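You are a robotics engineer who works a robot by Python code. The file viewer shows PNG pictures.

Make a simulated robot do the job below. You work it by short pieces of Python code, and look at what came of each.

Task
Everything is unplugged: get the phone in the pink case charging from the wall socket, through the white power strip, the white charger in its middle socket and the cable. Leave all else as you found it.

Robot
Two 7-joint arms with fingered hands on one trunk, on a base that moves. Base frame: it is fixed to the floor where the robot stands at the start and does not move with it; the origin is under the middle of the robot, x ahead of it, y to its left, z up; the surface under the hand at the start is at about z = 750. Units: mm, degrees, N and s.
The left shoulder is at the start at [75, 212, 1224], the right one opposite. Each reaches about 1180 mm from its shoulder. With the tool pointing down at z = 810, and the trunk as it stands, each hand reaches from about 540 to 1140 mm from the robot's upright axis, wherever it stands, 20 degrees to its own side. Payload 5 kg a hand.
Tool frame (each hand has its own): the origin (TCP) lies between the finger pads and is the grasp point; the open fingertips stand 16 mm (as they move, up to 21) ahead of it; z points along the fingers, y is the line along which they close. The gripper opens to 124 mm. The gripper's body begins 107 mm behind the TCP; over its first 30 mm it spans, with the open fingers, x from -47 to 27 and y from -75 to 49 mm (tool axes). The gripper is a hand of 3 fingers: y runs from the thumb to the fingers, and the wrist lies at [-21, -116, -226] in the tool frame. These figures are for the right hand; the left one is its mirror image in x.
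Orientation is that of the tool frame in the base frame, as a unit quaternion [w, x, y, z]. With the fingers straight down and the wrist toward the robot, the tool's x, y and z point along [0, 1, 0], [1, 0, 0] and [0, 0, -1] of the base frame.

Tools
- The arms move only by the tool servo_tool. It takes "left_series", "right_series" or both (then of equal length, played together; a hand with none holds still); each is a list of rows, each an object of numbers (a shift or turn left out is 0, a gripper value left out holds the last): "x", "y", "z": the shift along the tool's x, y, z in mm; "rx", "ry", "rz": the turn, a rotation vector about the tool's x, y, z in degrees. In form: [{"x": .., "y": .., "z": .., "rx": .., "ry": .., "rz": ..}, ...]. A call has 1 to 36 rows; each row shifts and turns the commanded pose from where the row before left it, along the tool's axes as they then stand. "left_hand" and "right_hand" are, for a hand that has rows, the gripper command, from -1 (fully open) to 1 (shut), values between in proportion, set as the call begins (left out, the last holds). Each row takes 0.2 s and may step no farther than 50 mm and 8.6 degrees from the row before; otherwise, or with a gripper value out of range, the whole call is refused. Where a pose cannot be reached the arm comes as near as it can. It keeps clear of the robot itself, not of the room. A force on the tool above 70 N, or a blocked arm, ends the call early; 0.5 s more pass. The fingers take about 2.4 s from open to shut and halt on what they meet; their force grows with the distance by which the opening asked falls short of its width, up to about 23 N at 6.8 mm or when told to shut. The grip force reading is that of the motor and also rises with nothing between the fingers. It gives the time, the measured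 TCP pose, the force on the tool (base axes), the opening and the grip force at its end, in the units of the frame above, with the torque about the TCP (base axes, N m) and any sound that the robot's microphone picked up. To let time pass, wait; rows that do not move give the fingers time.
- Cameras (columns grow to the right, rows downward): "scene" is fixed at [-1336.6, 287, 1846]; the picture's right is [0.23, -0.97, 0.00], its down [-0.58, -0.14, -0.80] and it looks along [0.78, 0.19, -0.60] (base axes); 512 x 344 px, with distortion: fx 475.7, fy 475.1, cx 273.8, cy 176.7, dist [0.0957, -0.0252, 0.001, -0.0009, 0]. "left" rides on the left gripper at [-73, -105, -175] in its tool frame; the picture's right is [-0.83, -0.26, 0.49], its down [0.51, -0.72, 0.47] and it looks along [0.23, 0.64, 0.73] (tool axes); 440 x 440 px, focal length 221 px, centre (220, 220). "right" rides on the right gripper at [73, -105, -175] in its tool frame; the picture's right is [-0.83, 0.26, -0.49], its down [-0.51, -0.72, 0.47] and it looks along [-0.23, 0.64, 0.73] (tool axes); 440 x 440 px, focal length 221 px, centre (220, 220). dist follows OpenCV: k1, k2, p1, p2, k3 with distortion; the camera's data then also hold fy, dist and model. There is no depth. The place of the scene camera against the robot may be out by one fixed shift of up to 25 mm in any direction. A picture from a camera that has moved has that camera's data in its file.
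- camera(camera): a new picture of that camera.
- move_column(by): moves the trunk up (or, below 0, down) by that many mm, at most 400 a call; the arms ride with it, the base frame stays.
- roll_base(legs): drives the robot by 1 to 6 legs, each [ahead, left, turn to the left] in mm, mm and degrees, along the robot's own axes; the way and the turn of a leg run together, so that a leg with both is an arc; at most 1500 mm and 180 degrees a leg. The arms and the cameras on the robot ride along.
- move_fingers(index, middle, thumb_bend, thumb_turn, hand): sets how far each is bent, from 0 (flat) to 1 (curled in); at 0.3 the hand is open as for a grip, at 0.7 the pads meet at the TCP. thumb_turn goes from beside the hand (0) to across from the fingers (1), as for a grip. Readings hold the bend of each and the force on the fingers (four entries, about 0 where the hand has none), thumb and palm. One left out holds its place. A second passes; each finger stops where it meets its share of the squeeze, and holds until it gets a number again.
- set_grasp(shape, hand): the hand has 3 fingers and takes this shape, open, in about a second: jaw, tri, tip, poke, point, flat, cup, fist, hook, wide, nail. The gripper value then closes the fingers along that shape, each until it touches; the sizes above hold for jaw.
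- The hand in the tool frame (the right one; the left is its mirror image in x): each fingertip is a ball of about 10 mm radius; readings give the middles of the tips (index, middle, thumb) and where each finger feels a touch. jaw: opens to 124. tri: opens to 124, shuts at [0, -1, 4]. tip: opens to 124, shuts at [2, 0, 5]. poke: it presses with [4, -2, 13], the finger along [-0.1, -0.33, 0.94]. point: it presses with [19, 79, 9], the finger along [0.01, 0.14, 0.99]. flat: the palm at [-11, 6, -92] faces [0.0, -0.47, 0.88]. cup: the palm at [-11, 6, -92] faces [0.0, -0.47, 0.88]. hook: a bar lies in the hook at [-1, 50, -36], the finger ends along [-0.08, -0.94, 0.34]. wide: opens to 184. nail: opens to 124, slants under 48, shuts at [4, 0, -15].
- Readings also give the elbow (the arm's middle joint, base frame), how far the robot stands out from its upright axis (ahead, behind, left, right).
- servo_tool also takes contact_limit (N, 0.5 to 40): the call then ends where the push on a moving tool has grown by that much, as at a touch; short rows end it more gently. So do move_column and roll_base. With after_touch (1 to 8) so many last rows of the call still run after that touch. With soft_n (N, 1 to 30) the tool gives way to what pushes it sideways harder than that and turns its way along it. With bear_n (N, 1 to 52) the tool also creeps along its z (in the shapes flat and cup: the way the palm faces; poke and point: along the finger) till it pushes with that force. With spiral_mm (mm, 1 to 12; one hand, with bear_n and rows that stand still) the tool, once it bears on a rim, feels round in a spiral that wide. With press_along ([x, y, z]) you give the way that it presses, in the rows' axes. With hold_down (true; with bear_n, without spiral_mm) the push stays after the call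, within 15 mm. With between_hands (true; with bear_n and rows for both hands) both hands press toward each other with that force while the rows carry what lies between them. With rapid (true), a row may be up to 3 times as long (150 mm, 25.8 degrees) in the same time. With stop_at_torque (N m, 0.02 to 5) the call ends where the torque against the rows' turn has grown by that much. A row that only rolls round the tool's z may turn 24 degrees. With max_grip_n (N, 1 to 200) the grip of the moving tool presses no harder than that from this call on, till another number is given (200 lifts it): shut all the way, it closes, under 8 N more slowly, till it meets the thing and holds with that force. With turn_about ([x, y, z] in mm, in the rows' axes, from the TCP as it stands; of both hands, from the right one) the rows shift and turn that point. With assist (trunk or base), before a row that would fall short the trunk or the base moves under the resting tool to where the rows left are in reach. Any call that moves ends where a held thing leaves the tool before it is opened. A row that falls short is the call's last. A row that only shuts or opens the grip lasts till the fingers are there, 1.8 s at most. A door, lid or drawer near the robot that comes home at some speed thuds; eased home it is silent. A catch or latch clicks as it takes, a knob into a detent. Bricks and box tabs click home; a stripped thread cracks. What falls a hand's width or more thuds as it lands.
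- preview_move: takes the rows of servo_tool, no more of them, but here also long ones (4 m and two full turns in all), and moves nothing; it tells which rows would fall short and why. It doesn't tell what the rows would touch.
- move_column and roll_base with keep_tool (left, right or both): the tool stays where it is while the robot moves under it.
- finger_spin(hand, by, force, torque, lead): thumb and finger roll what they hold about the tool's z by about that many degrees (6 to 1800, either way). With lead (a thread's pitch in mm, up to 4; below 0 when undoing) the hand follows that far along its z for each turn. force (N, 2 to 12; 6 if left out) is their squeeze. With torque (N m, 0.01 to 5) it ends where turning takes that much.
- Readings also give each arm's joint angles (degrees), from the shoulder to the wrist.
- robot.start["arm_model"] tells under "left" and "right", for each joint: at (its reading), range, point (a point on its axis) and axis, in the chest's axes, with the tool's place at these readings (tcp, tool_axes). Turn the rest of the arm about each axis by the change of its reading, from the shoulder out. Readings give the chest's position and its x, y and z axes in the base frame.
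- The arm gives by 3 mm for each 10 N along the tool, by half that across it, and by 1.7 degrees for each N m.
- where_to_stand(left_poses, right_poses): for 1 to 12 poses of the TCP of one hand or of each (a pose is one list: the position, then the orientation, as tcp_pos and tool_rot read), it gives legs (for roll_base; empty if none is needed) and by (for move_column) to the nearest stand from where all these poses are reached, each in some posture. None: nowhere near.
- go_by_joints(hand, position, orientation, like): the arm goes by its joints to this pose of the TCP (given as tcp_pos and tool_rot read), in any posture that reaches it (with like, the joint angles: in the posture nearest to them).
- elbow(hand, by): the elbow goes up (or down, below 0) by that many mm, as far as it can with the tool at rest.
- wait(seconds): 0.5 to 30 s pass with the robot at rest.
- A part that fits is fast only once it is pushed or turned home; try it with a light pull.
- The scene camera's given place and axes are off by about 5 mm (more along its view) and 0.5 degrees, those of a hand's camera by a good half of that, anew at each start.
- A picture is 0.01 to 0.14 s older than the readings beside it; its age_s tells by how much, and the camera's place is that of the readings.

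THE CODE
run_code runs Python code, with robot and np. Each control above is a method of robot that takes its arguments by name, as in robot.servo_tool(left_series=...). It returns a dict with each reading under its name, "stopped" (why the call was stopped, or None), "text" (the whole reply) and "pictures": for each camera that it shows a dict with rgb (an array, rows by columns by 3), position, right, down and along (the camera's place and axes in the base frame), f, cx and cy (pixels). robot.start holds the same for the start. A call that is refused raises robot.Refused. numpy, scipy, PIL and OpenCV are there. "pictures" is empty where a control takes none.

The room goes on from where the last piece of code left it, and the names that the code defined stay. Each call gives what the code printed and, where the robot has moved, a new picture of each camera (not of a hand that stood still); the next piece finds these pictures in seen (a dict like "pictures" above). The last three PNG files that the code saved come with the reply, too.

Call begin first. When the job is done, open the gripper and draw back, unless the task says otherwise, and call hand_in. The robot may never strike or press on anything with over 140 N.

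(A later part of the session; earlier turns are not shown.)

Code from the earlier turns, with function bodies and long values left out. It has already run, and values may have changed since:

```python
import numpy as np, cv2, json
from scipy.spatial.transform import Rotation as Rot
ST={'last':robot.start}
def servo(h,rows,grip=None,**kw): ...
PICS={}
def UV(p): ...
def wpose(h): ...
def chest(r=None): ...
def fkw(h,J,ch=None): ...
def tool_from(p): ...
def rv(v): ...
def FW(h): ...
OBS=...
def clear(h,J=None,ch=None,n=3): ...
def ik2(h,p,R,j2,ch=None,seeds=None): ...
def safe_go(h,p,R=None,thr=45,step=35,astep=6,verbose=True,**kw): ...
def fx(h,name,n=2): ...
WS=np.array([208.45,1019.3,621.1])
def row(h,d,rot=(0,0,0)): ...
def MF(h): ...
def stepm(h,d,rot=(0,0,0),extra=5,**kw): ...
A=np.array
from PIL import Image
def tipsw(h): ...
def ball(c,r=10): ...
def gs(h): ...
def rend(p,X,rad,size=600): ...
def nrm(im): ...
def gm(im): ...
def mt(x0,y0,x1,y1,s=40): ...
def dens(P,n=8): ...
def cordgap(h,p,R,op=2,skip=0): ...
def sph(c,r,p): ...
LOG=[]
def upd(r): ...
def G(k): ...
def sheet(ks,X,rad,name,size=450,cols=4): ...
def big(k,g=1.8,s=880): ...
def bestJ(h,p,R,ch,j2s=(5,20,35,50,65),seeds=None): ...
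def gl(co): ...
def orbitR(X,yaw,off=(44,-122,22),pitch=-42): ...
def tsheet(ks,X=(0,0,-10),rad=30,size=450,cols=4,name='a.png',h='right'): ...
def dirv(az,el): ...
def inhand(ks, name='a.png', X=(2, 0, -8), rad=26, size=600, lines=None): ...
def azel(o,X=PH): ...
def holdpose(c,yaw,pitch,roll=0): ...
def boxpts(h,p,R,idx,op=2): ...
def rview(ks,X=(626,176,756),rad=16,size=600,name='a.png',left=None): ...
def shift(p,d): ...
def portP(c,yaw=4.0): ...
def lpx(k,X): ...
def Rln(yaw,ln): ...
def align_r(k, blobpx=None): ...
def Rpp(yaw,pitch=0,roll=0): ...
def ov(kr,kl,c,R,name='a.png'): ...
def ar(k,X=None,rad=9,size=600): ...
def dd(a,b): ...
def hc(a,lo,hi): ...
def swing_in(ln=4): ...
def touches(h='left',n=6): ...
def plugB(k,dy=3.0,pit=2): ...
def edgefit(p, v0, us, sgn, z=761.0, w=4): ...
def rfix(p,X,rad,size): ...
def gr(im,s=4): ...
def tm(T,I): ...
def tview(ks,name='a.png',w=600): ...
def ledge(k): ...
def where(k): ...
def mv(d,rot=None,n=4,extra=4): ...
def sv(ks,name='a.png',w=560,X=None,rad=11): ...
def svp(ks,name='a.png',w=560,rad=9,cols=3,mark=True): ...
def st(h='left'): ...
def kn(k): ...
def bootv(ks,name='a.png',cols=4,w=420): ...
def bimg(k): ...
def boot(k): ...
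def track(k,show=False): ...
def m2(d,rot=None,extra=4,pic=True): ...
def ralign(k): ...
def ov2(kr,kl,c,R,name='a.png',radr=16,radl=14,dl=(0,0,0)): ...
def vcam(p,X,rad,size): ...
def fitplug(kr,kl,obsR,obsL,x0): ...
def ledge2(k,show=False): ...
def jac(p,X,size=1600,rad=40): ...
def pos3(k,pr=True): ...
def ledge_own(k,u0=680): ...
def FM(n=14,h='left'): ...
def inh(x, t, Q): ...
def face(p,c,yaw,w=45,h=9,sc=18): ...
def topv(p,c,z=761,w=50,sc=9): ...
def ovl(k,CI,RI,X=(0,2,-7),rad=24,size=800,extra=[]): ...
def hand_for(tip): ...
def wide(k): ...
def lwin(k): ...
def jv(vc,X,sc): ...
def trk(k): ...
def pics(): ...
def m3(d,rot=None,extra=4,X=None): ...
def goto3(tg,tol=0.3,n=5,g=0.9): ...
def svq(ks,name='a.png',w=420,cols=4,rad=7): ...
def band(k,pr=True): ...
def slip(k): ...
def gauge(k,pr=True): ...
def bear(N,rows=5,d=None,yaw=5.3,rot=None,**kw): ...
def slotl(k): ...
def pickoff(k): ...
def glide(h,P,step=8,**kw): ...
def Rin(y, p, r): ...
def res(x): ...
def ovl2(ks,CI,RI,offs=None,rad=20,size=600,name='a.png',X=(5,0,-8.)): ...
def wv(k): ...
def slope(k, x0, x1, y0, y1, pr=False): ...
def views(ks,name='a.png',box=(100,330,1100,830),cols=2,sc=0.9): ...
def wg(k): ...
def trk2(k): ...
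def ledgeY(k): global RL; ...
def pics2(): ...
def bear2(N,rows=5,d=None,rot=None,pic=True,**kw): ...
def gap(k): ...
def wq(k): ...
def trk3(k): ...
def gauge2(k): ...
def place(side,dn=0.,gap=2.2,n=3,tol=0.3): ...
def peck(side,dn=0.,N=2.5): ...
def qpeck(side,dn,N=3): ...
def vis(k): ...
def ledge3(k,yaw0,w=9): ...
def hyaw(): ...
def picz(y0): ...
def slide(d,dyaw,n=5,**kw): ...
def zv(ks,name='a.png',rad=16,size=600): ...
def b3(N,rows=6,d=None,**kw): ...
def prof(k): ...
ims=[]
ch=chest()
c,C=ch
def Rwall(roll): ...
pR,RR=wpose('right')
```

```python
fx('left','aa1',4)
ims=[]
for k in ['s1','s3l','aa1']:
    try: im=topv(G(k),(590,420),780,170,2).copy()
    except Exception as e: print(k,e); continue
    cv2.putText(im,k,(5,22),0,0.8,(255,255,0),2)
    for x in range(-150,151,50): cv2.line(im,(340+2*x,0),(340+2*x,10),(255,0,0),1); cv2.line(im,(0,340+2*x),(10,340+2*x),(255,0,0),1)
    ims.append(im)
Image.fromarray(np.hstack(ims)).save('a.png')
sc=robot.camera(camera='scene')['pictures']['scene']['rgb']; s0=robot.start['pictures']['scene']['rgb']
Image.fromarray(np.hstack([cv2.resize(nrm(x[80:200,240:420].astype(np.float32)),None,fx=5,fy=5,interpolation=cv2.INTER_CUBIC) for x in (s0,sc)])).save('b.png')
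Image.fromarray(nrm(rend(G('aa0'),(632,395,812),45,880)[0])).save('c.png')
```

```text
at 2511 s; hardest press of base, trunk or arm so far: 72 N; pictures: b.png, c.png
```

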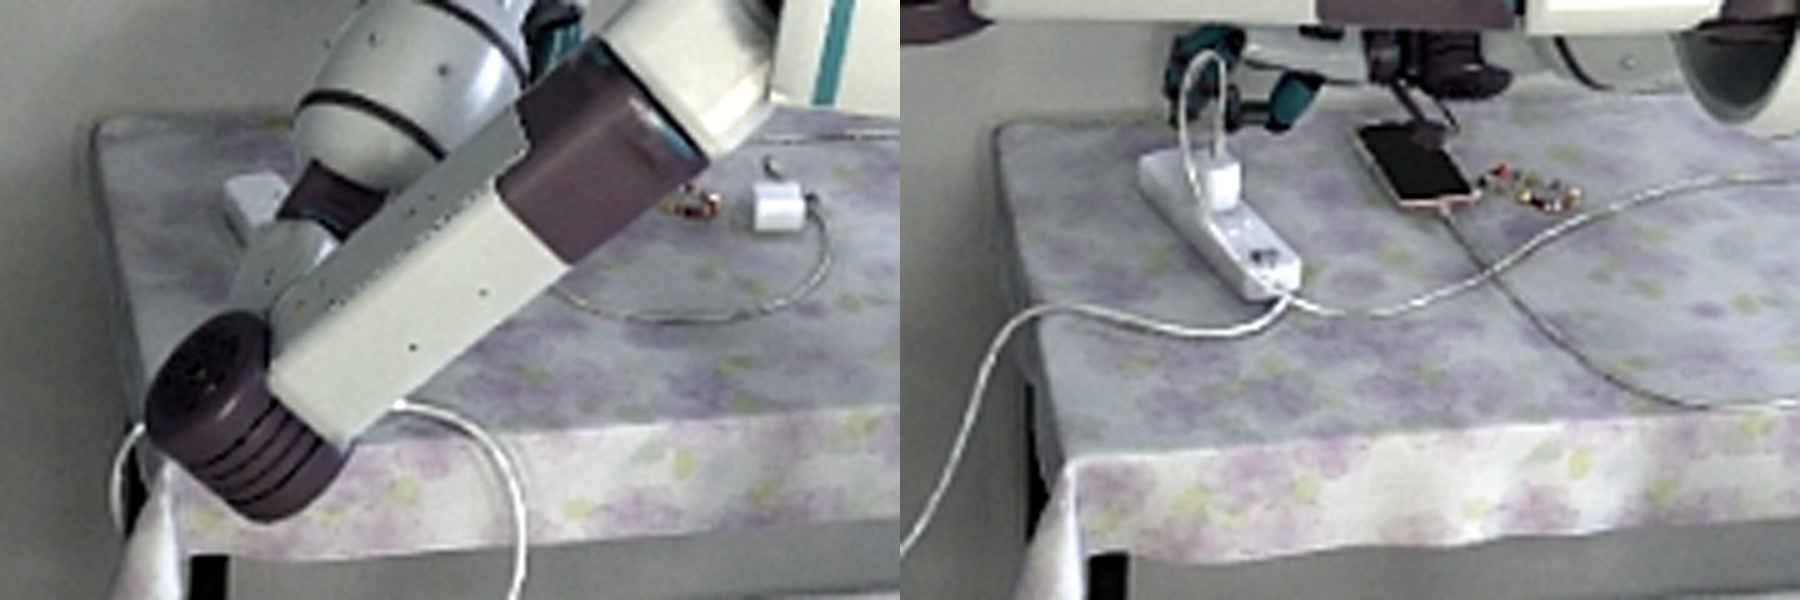

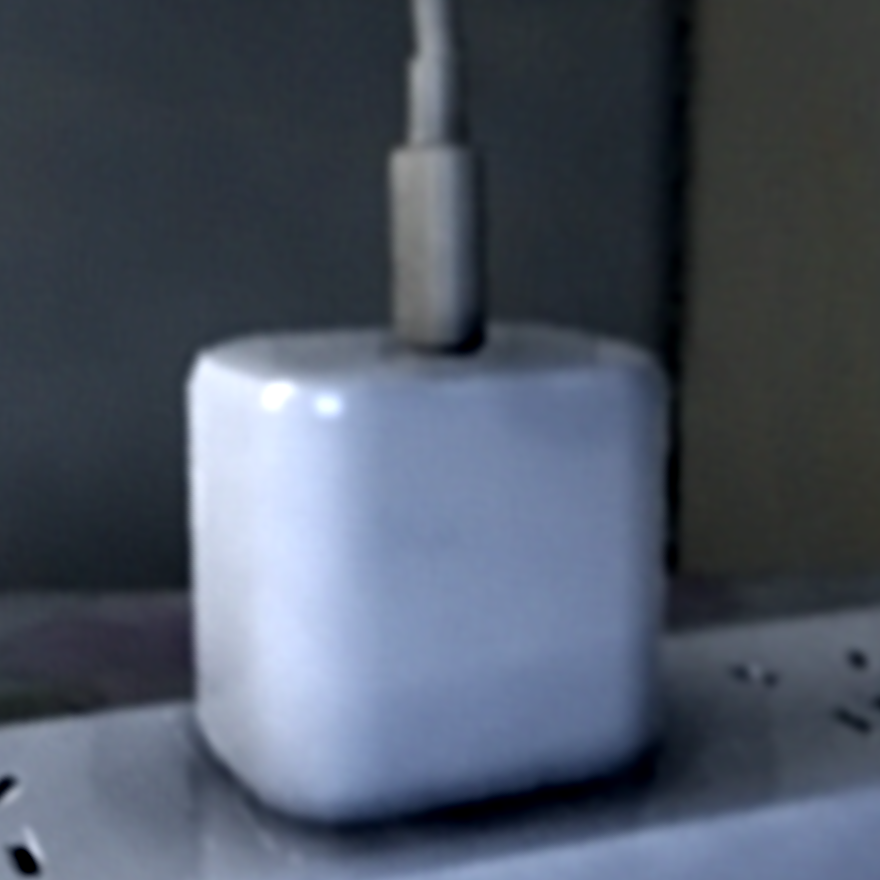

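```python
p,R=wpose('left')
safe_go('left',(560,400,1090),Rln(20,0),thr=15,step=25)
fx('left','aa1',4)
ims=[]
for k in ['p3','s3l','aa1']:
    im=topv(G(k),(590,420),780,170,2).copy()
    cv2.putText(im,k,(5,22),0,0.8,(255,255,0),2)
    for x in range(-150,151,50): cv2.line(im,(340+2*x,0),(340+2*x,10),(255,0,0),1); cv2.line(im,(0,340+2*x),(10,340+2*x),(255,0,0),1)
    ims.append(im)
Image.fromarray(np.hstack(ims)).save('a2.png')
```

```text
left uvz [ 560.65  401.02 1087.8 ] F [-0.17  0.7   0.  ] M [0.02, -0.02, 0.0] w 16.7 g 0.1 stop: None
    err [ 0.65  1.02 -2.2 ] [-0.34  0.    0.2 ] J [92.5, 78.5, -67.9, 104.4, 114.9, -69.0, -48.9] elbow [ 124.61  673.29 1278.4 ]
    clear [(220, 'arc', 'hand'), (227, 'bwall', 'hand'), (300, 'lwall', 'elbow')] worst arm 239 arm-arm (272, 'hand', 'hand')
at 2514 s; hardest press of base, trunk or arm so far: 72 N; pictures: scene, left
```

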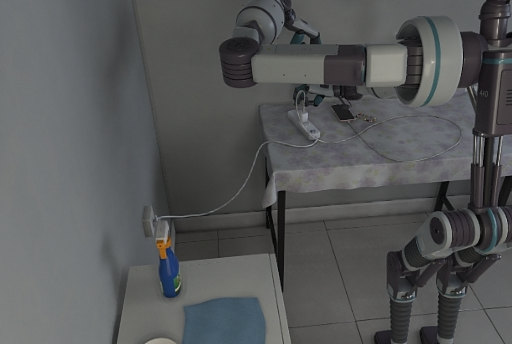

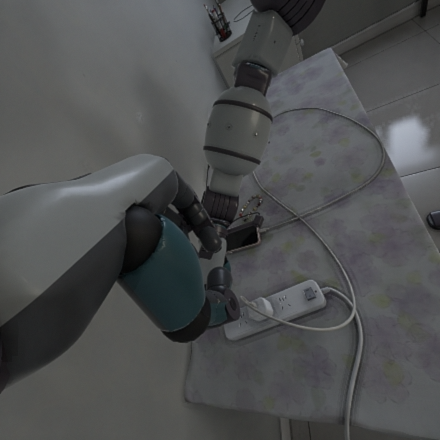

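```python
Image.fromarray(cv2.resize(np.hstack(ims),None,fx=0.88,fy=0.88,interpolation=cv2.INTER_AREA)).save('a.png')
Image.fromarray(topv(G('aa1'),(610,400),780,150,3)).save('b.png')
```

```text
at 2514 s; hardest press of base, trunk or arm so far: 72 N; pictures: a.png, b.png
```

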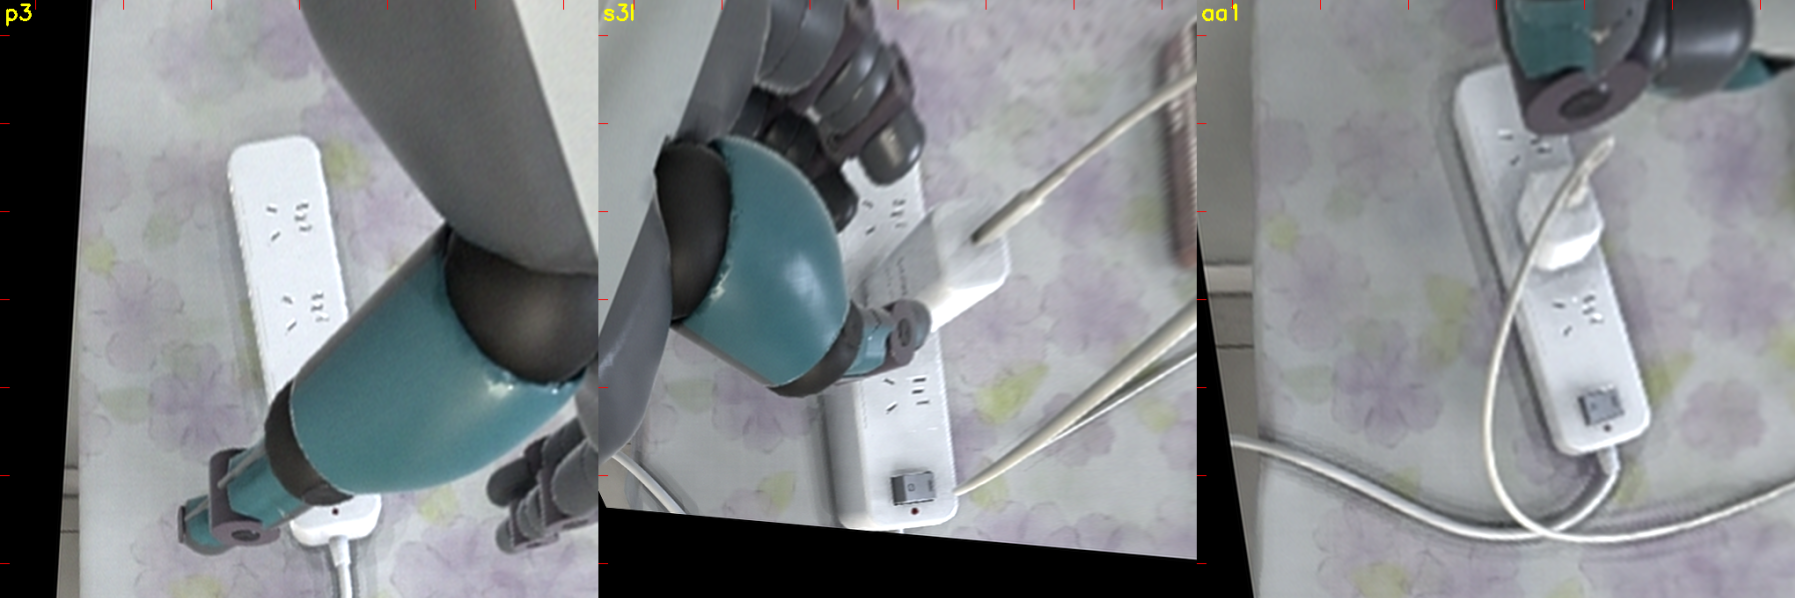

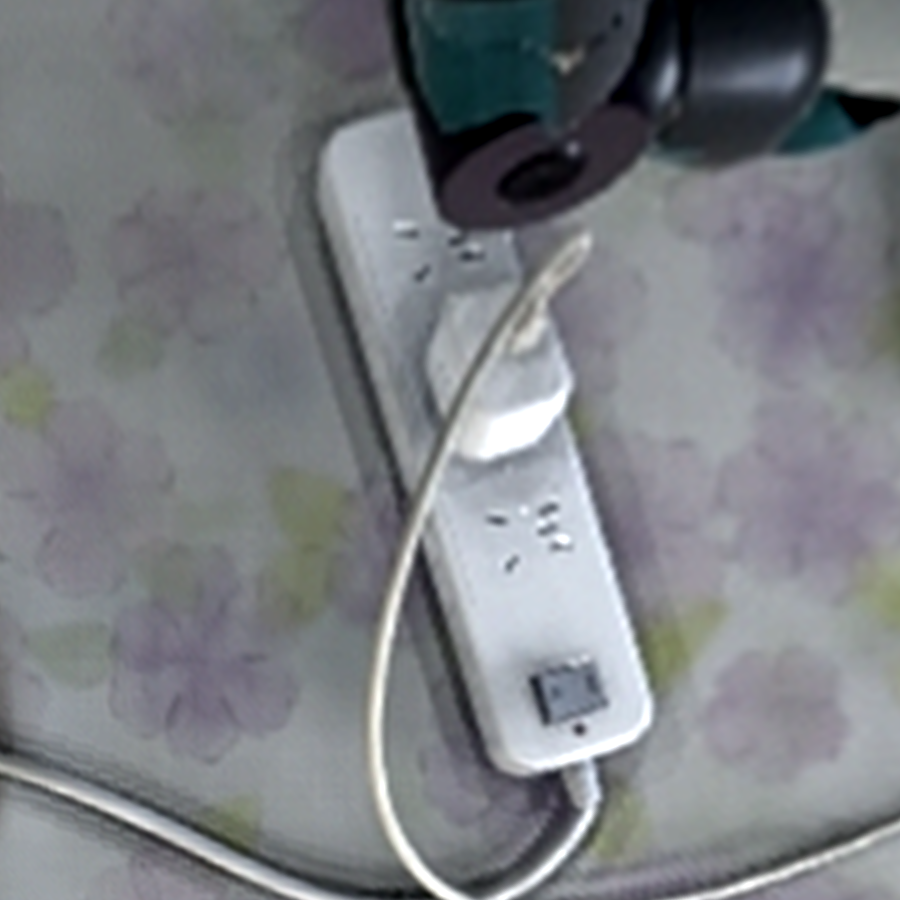

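```python
OBS['strip']=([500,330,750],[725,450,783]); OBS['charger']=([600,368,750],[655,420,850]); OBS['arc']=([440,320,750],[645,460,938])
OBS.pop('mains'); OBS['mains1']=([205,930,590],[265,1020,660]); OBS['mains2']=([240,780,580],[340,930,660]); OBS['mains3']=([300,540,590],[480,780,770])
pR,RR=wpose('right')
safe_go('right',pR+A([-20,-110,60]),thr=15,step=20); safe_go('right',A([620,270,900]),thr=15,step=20)
fx('right','aa2',3)
r=upd(robot.set_grasp(shape='tri',hand='left')); r=servo('left',[{}]*14,1,max_grip_n=200); print(r['left_width'],r['left_fingertips'])
Rw=Rwall(-30)
p,R=wpose('left'); half=rv(np.degrees(Rot.from_matrix(Rw@R.T).as_rotvec())*0.35)@R
ok=safe_go('left',(300,600,1080),half,thr=40)
Image.fromarray(big('aa2',1.6)).save('a.png')
```

```text
right uvz [712.97 287.62 869.3 ] F [ 0.1   0.28 -0.1 ] M [-0.03, -0.01, 0.02] w 39.4 g 0.0 stop: None
    err [ 0.78 -0.21 -0.7 ] [-0.13 -0.08 -0.05] J [90.6, 12.9, -103.7, 68.6, 32.1, 22.6, 31.5] elbow [ 446.92 -285.49 1130.1 ]
    clear [(84, 'arc', 'hand'), (101, 'bwall', 'hand'), (124, 'phone', 'cam')] worst arm 71 arm-arm (269, 'hand', 'hand')
right uvz [618.65 270.95 899.4 ] F [ 0.69 -0.15 -0.5 ] M [-0.03, -0.05, 0.02] w 39.4 g 0.0 stop: None
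    err [-1.35  0.95 -0.6 ] [ 0.12  0.01 -0.1 ] J [85.0, 22.2, -95.2, 89.5, 31.4, 9.0, 24.0] elbow [ 415.89 -360.58 1102.4 ]
    clear [(98, 'arc', 'hand'), (156, 'table', 'cam'), (163, 'phone', 'hand')] worst arm 145 arm-arm (238, 'hand', 'hand')
0.1 [[-11.2, 5.4, 5.1], [13.0, 3.1, 4.0], [-0.2, -5.8, 1.9]]
left uvz [ 300.38  599.71 1082.  ] F [0.56 0.65 0.8 ] M [0.01, -0.0, 0.01] w 0.1 g 23.2 stop: None
    err [ 0.38 -0.29  2.  ] [ 0.2  -0.05 -0.06] J [90.7, 117.0, -72.6, 129.8, 96.1, -67.6, -58.0] elbow [-169.33  648.6  1378.9 ]
    clear [(257, 'arc', 'hand'), (300, 'bottle', 'elbow'), (321, 'lwall', 'elbow')] worst arm 279 arm-arm (299, 'upper', 'upper')
at 2535 s; hardest press of base, trunk or arm so far: 72 N; pictures: scene, right, left, a.png
```

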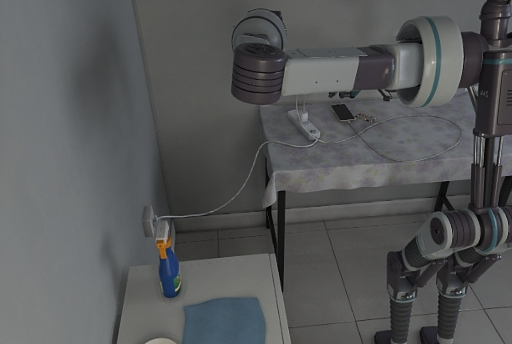

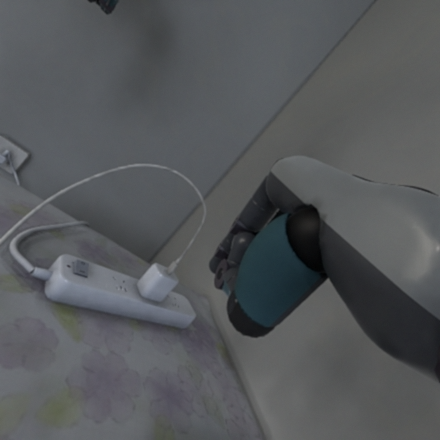

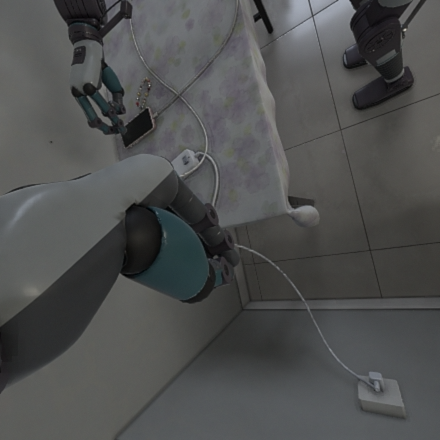

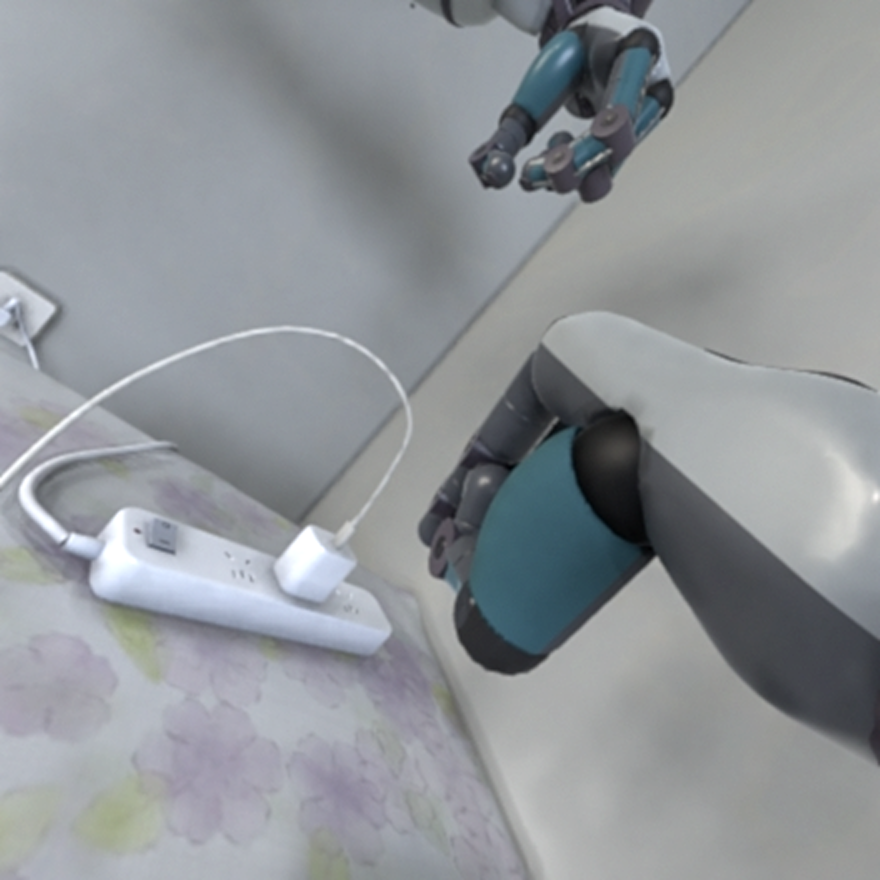

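```python
p,R=wpose('left'); half=rv(np.degrees(Rot.from_matrix(Rw@R.T).as_rotvec())*0.55)@R
ok=safe_go('left',(200,830,900),half,thr=40)
if ok: ok=safe_go('left',(185,925,690),Rw,thr=35,step=25)
fx('left','aa3',4); Image.fromarray(np.hstack([big('aa3',1.7),nrm(rend(G('aa3'),WS+A([0,-10,0]),60,880)[0])])).save('a.png')
```

```text
left uvz [198.97 829.36 899.6 ] F [-0.12  0.26 -0.5 ] M [-0.0, -0.01, -0.03] w 0.1 g 23.1 stop: None
    err [-1.03 -0.64 -0.4 ] [-0.23 -0.03 -0.25] J [90.1, 119.4, -107.9, 118.2, 37.8, -42.6, -43.7] elbow [-196.93  642.97 1365.5 ]
    clear [(175, 'mains3', 'hand'), (205, 'flap', 'hand'), (244, 'table', 'hand')] worst arm 254 arm-arm (299, 'upper', 'upper')
left uvz [184.15 925.77 691.8 ] F [-0.19  0.07 -0.7 ] M [0.03, 0.02, 0.01] w 0.1 g 22.4 stop: None
    err [-0.85  0.77  1.8 ] [ 0.2  -0.03  0.23] J [80.5, 82.0, -139.9, 87.0, -7.8, -57.8, 23.6] elbow [  63.36  678.15 1237.3 ]
    clear [(23, 'mains2', 'hand'), (67, 'mains3', 'hand'), (77, 'flap', 'fore')] worst arm 78 arm-arm (299, 'upper', 'upper')
at 2544 s; hardest press of base, trunk or arm so far: 72 N; pictures: scene, left, a.png
```

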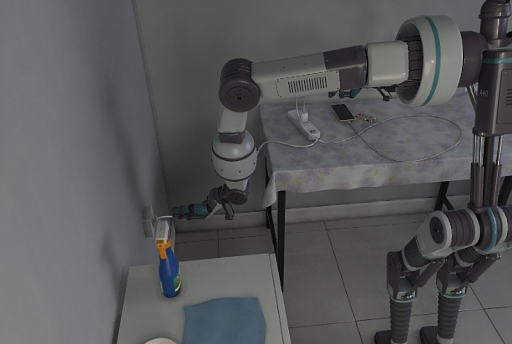

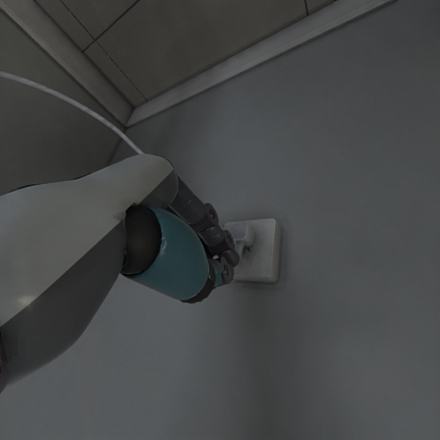

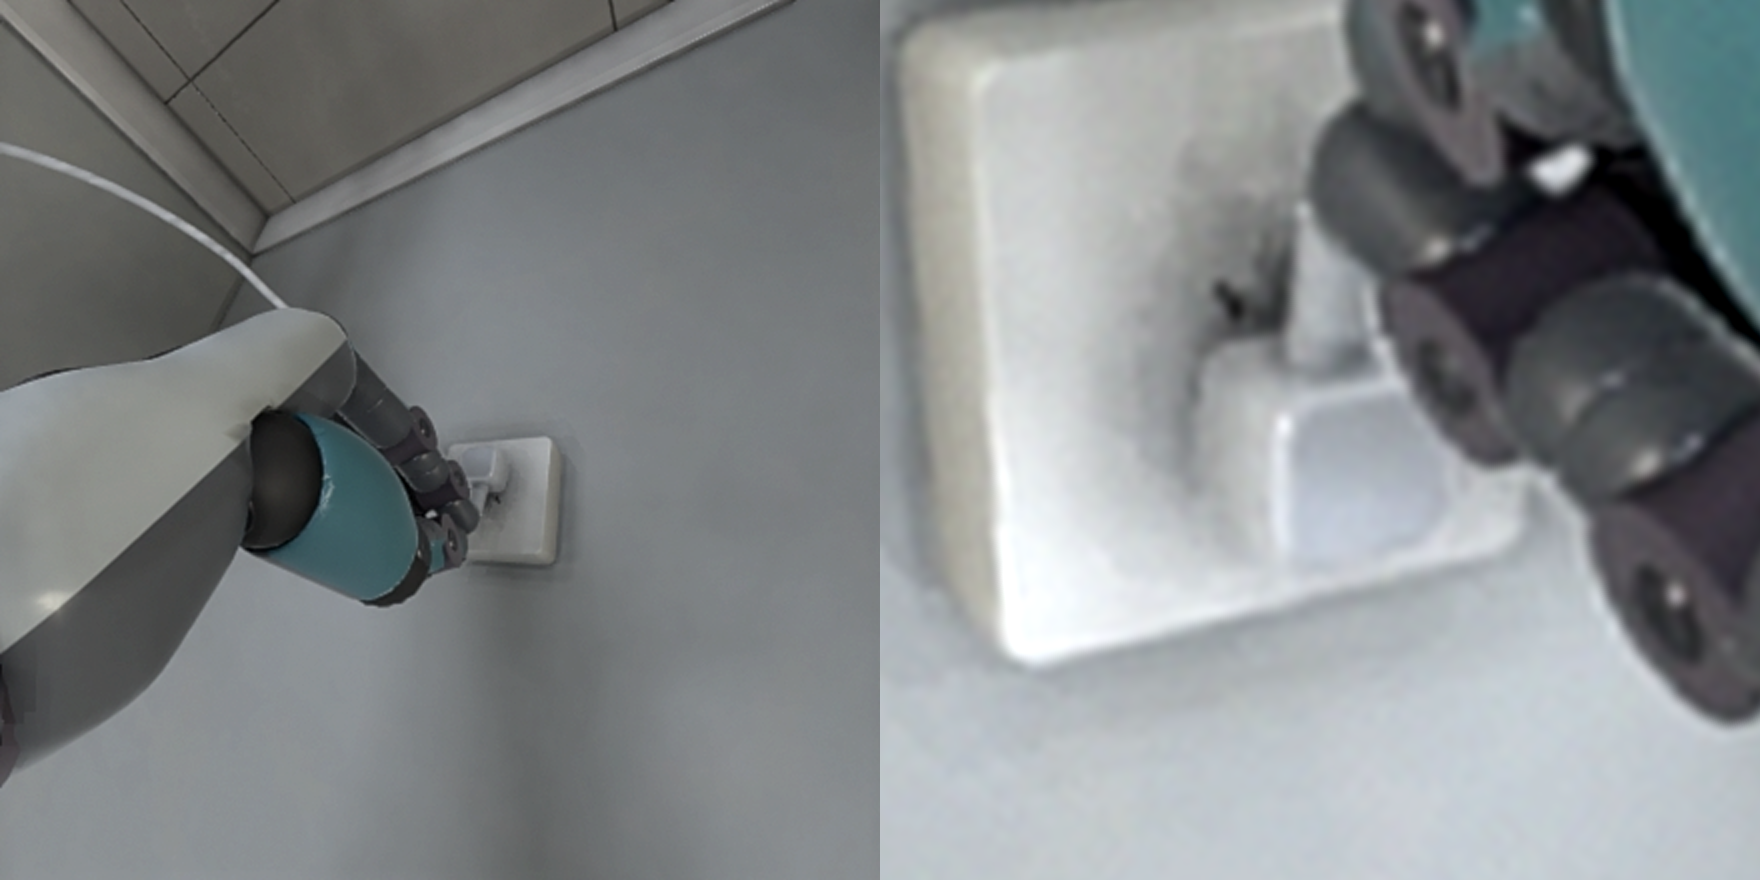

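```python
safe_go('left',(205,940,600),Rw,thr=10,step=20); fx('left','aa4',4)
safe_go('left',(165,950,590),Rw,thr=10,step=20); fx('left','aa5',4)
Xp=A([208.5,995,620.])
Image.fromarray(np.hstack([nrm(rend(G(k),Xp,45,600)[0]) for k in ['aa3','aa4','aa5']])).save('a.png')
```

```text
left uvz [204.01 940.15 599.  ] F [ 0.74 -0.59  0.3 ] M [0.01, -0.0, 0.0] w 0.1 g 23.0 stop: None
    err [-0.99  0.15 -1.  ] [0.16 0.16 0.21] J [59.3, 70.2, -123.7, 69.6, -5.9, -52.8, 28.7] elbow [ 103.45  650.54 1145.9 ]
    clear [(-15, 'mains2', 'hand'), (52, 'mains3', 'hand'), (60, 'flap', 'fore')] worst arm 50 arm-arm (299, 'upper', 'upper')
left uvz [163.57 949.32 590.3 ] F [-0.58  0.75  0.6 ] M [0.01, 0.01, 0.0] w 0.1 g 22.9 stop: None
    err [-1.43 -0.68  0.3 ] [-0.4   0.1  -0.27] J [55.1, 70.5, -123.5, 68.3, -9.6, -52.1, 34.0] elbow [  90.64  647.09 1138.5 ]
    clear [(25, 'mains2', 'hand'), (58, 'mains1', 'hand'), (93, 'mains3', 'hand')] worst arm 57 arm-arm (299, 'upper', 'upper')
at 2549 s; hardest press of base, trunk or arm so far: 72 N; pictures: scene, left, a.png
```

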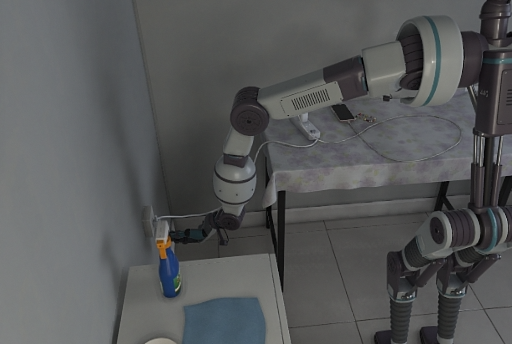

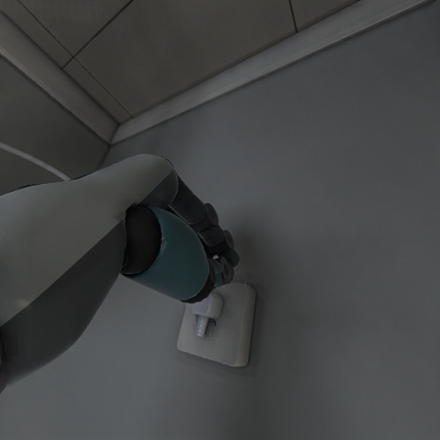

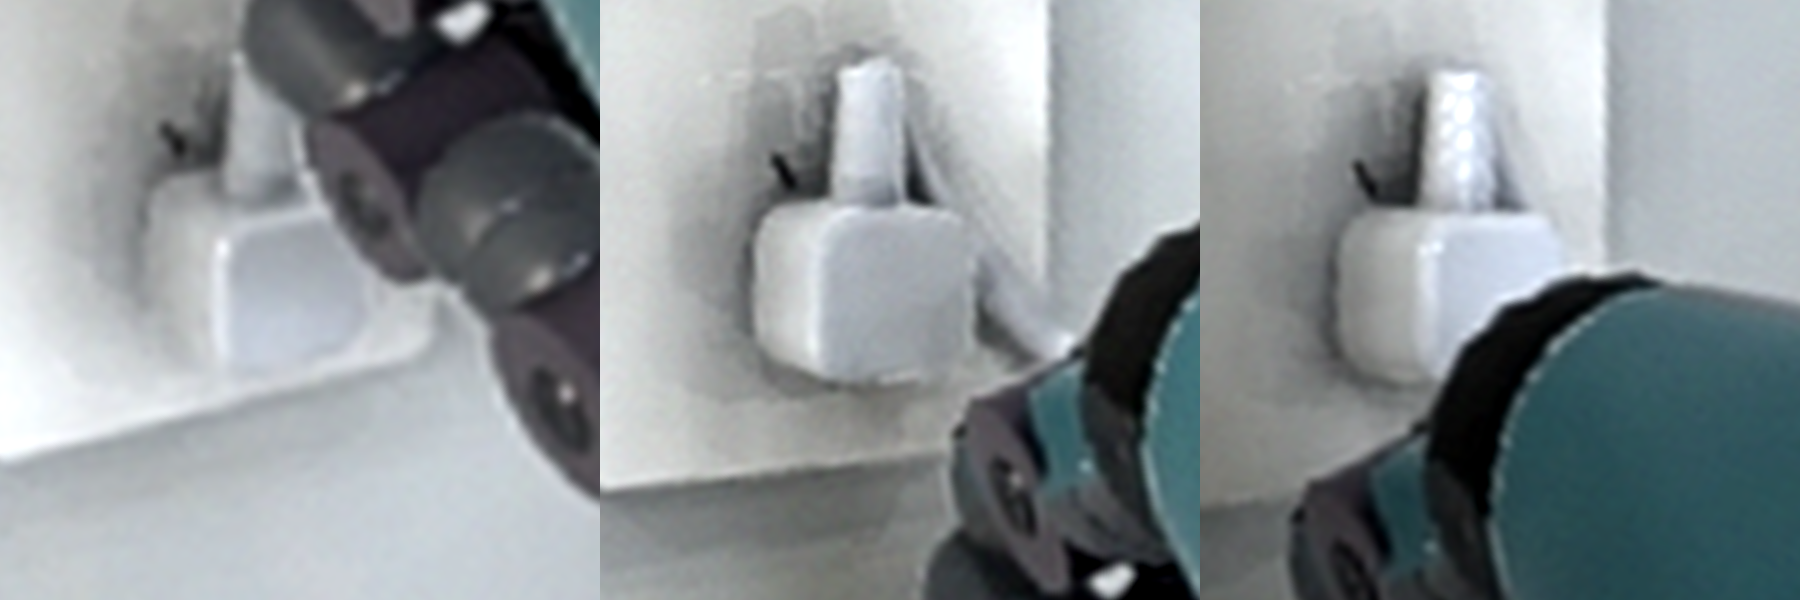

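```python
XP=A([207.5,995,621.5]); cen=A([0.7,1.5,0])
safe_go('left',XP-Rw@cen+A([0,-34,0]),Rw,thr=-20,step=15)
p,R=wpose('left'); e=XP-Rw@cen-p; e[1]=0; stepm('left',e,extra=3)
r=servo('left',[row('left',(0,2,0))]*14,contact_limit=4); print(wpose('left')[0],FW('left'),r['stopped'],r.get('left_touch'),tipsw('left'))
fx('left','aa6',3); Image.fromarray(np.hstack([big('aa6',1.7),nrm(rend(G('aa6'),XP,50,880)[0])])).save('a.png')
```

```text
left uvz [206.52 959.81 622.6 ] F [ 0.68 -0.47 -0.1 ] M [-0.01, -0.03, 0.0] w 0.1 g 22.9 stop: None
    err [ 0.37 -1.19  0.15] [ 0.07 -0.06 -0.23] J [59.4, 73.3, -121.3, 70.2, -7.7, -50.6, 27.1] elbow [  91.48  656.81 1161.6 ]
    clear [(-18, 'mains2', 'hand'), (38, 'mains1', 'hand'), (59, 'mains3', 'hand')] worst arm 50 arm-arm (299, 'upper', 'upper')
[206.42 959.85 622.6 ] F [-0.09 -0.2   0.21] M [0.01, 0.02, -0.01] 0.1  
[206.91 977.8  622.4 ] [ 0.49 -1.25 -0.4 ] stopped in row 12 (left hand): the force on the tool changed by as much as was asked; the commanded pose now lies on the row's line, as far along as the tool got None [array([198.67, 982.75, 612.7 ]), array([219.74, 981.75, 626.2 ]), array([204.09, 980.01, 624.93])]
at 2555 s; hardest press of base, trunk or arm so far: 72 N; pictures: scene, left, a.png
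```

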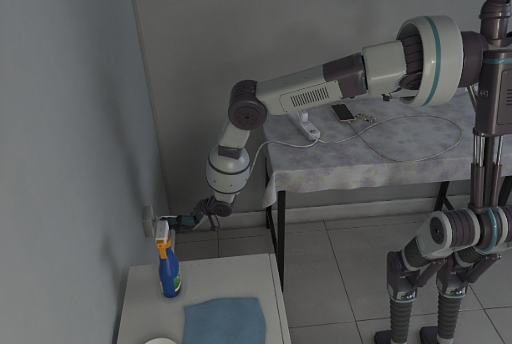

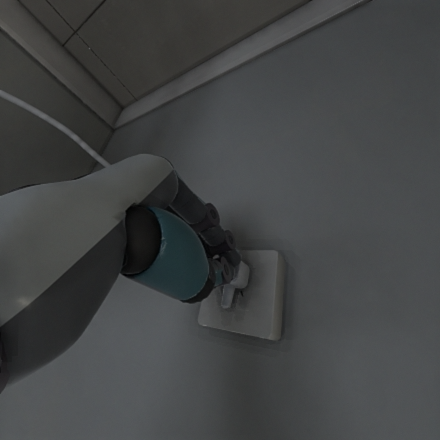

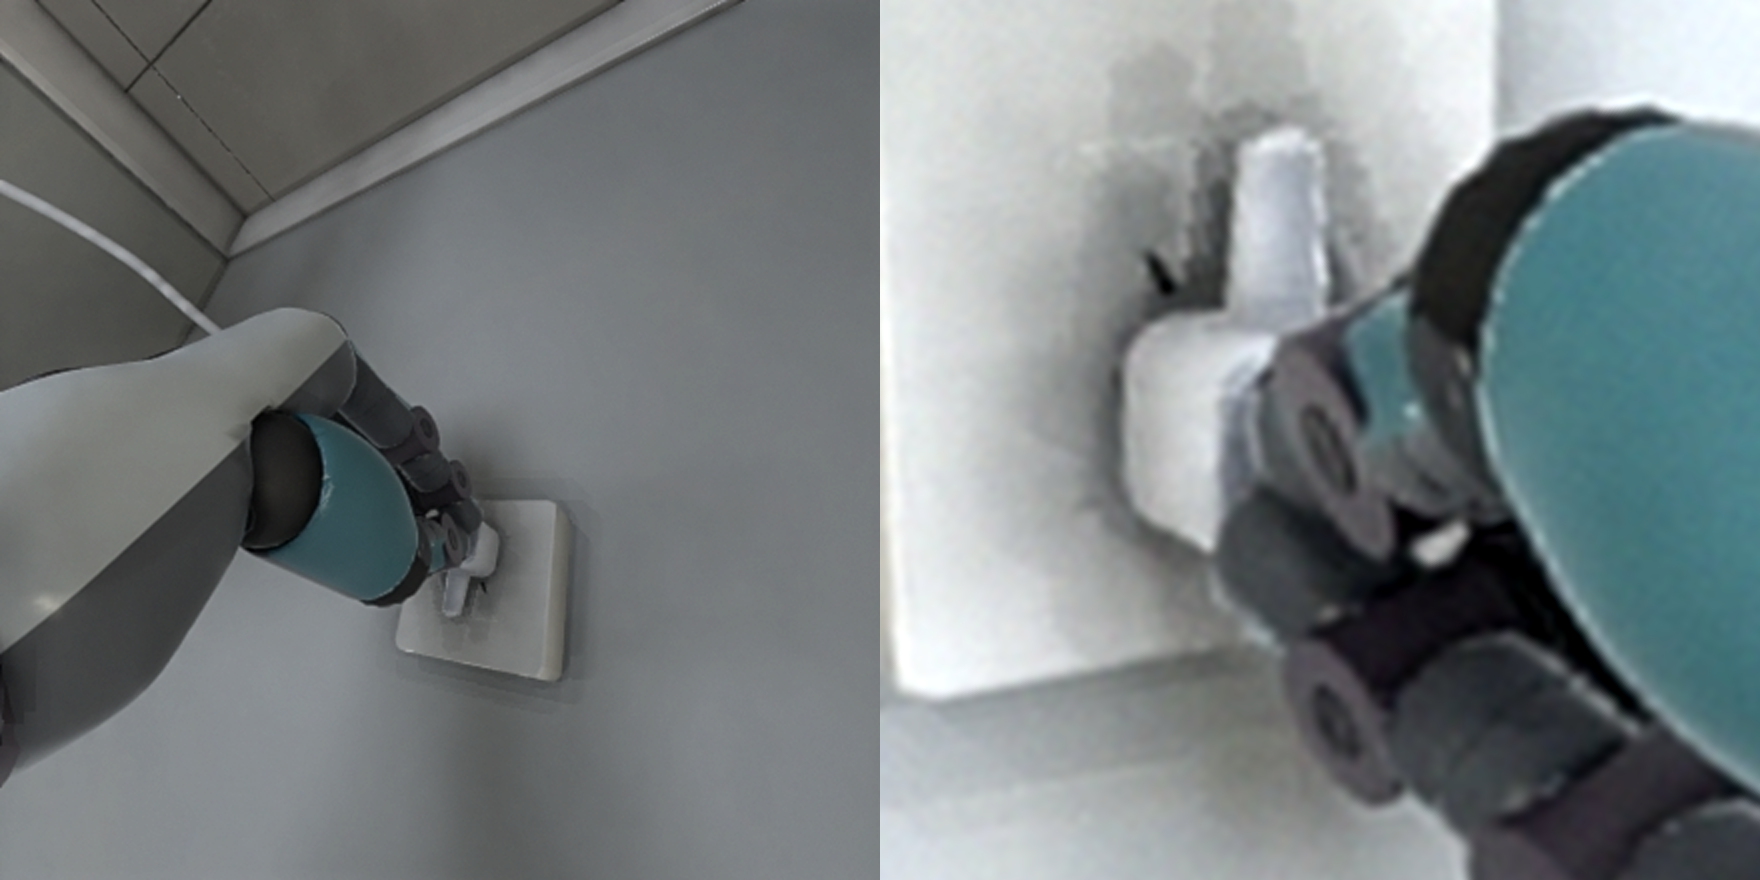

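```python
NA=[6]
def pressw(N,n,h='left',dirv=(0,1.,0),d=None,**kw):
    p,R=wpose(h); rs=([] if d is None else [row(h,x) for x in d])+[{}]*n
    r=servo(h,rs,bear_n=N,press_along=(R.T@A(dirv)).tolist(),**kw)
    print('bear',N,wpose(h)[0],'F',MF(h) if h+'_mean force' in r else '',FW(h),'M',UV(r[h+'_moment']).round(2),r[h+'_width'],r.get(h+'_touch'),r[h+'_fingertips'],r['stopped'] or '')
    NA[0]+=1; k='aa%d'%NA[0]; fx('left',k,2); fx('right',k+'r',2); return k
ks=['aa6',pressw(12,8)]
if np.hypot(*FW('left')[[0,2]])<6: ks.append(pressw(28,15))
Image.fromarray(np.hstack([nrm(rend(G(k),XP,45,600)[0]) for k in ks])).save('a.png')
```

```text
bear 12 [207.62 979.14 622.3 ] F [ -0.27 -10.74   1.15] [ -0.68 -12.44   1.6 ] M [-0.07  0.02  0.06] 0.1 None [[-12.8, 3.8, 3.4], [13.4, 3.1, 2.7], [0.1, -5.1, 2.1]] 
bear 28 [207.73 979.42 621.9 ] F [ -1.   -26.79   3.72] [ -0.18 -27.46   3.7 ] M [0.   0.01 0.16] 0.1 [[-6.8, 2.9, 9.9], None, None] [[-11.7, 2.9, 3.6], [13.4, 3.1, 2.7], [0.1, -5.1, 2.1]]
at 2560 s; hardest press of base, trunk or arm so far: 72 N; pictures: scene, a.png
```

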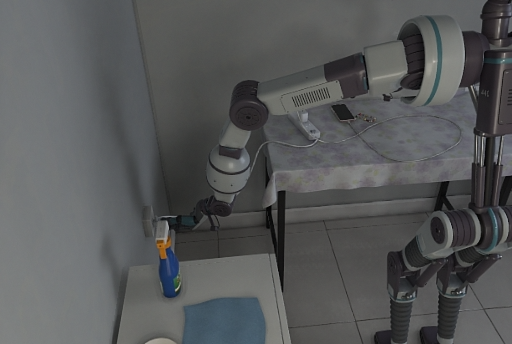

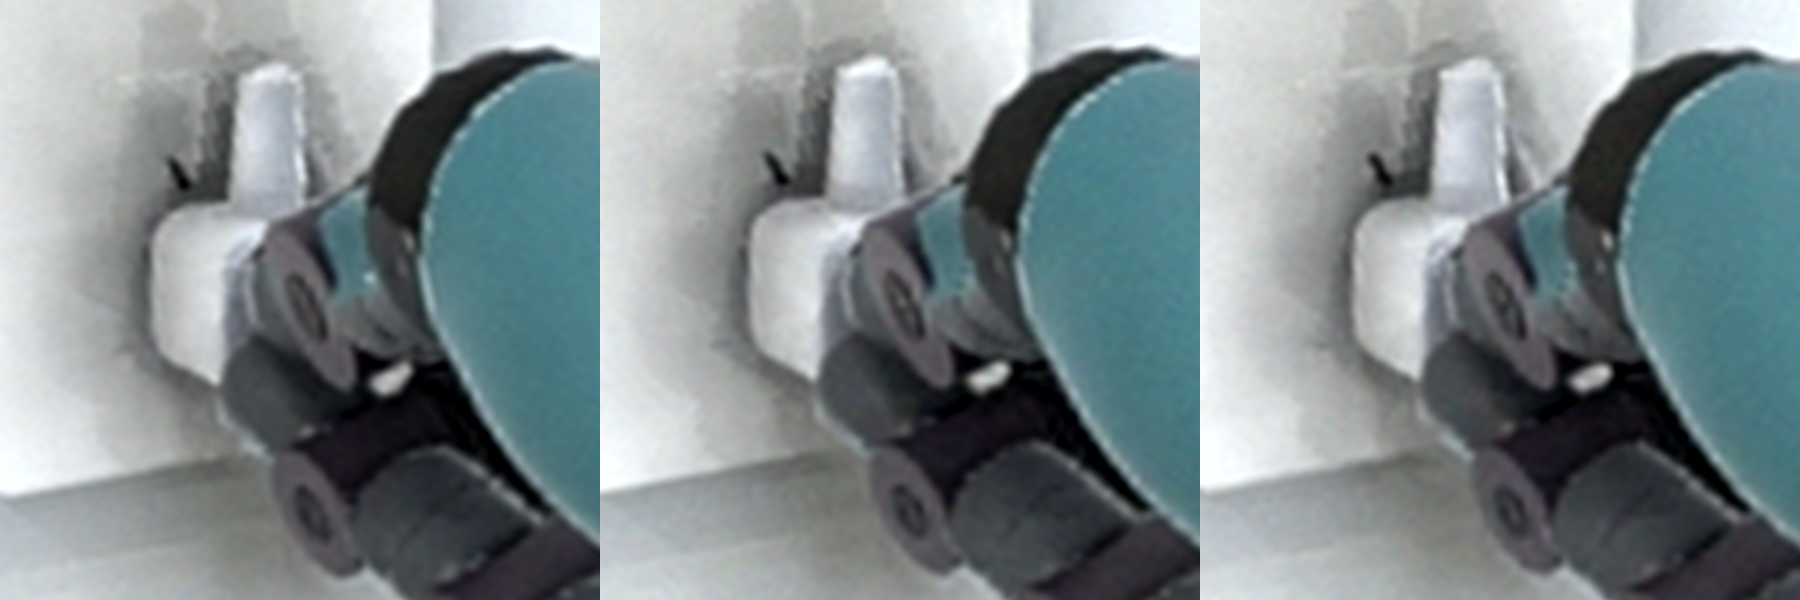

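```python
ks=['aa8',pressw(40,20,d=[(0,0,0.7)]*2)]
if np.hypot(*FW('left')[[0,2]])<9 and not ST['last']['stopped'] and len(LOG)<2: ks.append(pressw(50,20))
Image.fromarray(np.vstack([np.hstack([nrm(rend(G(k),XP,45,600)[0]) for k in ks]),np.hstack([nrm(rend(G(k+'r'),(530,362,780),35,600)[0]) for k in ks])])).save('a.png')
```

```text
bear 40 [207.76 979.51 621.8 ] F [ -1.86 -39.78   4.33] [ -1.41 -39.38   4.  ] M [-0.01  0.    0.27] 0.1 [[-7.3, 2.5, 9.3], None, [-2.2, -4.6, 8.5]] [[-11.7, 2.9, 3.6], [13.4, 3.1, 2.7], [0.1, -5.1, 2.1]] 
bear 50 [209.47 978.66 619.8 ] F [ -2.55 -49.61   5.94] [ -1.31 -50.3    5.8 ] M [ 0.05 -0.02  0.33] 0.1 [[-7.5, 3.5, 9.9], None, [-3.1, -5.2, 9.1]] [[-11.7, 2.9, 3.6], [13.4, 3.1, 2.7], [0.1, -5.1, 2.1]]
at 2569 s; hardest press of base, trunk or arm so far: 72 N; pictures: scene, a.png
```

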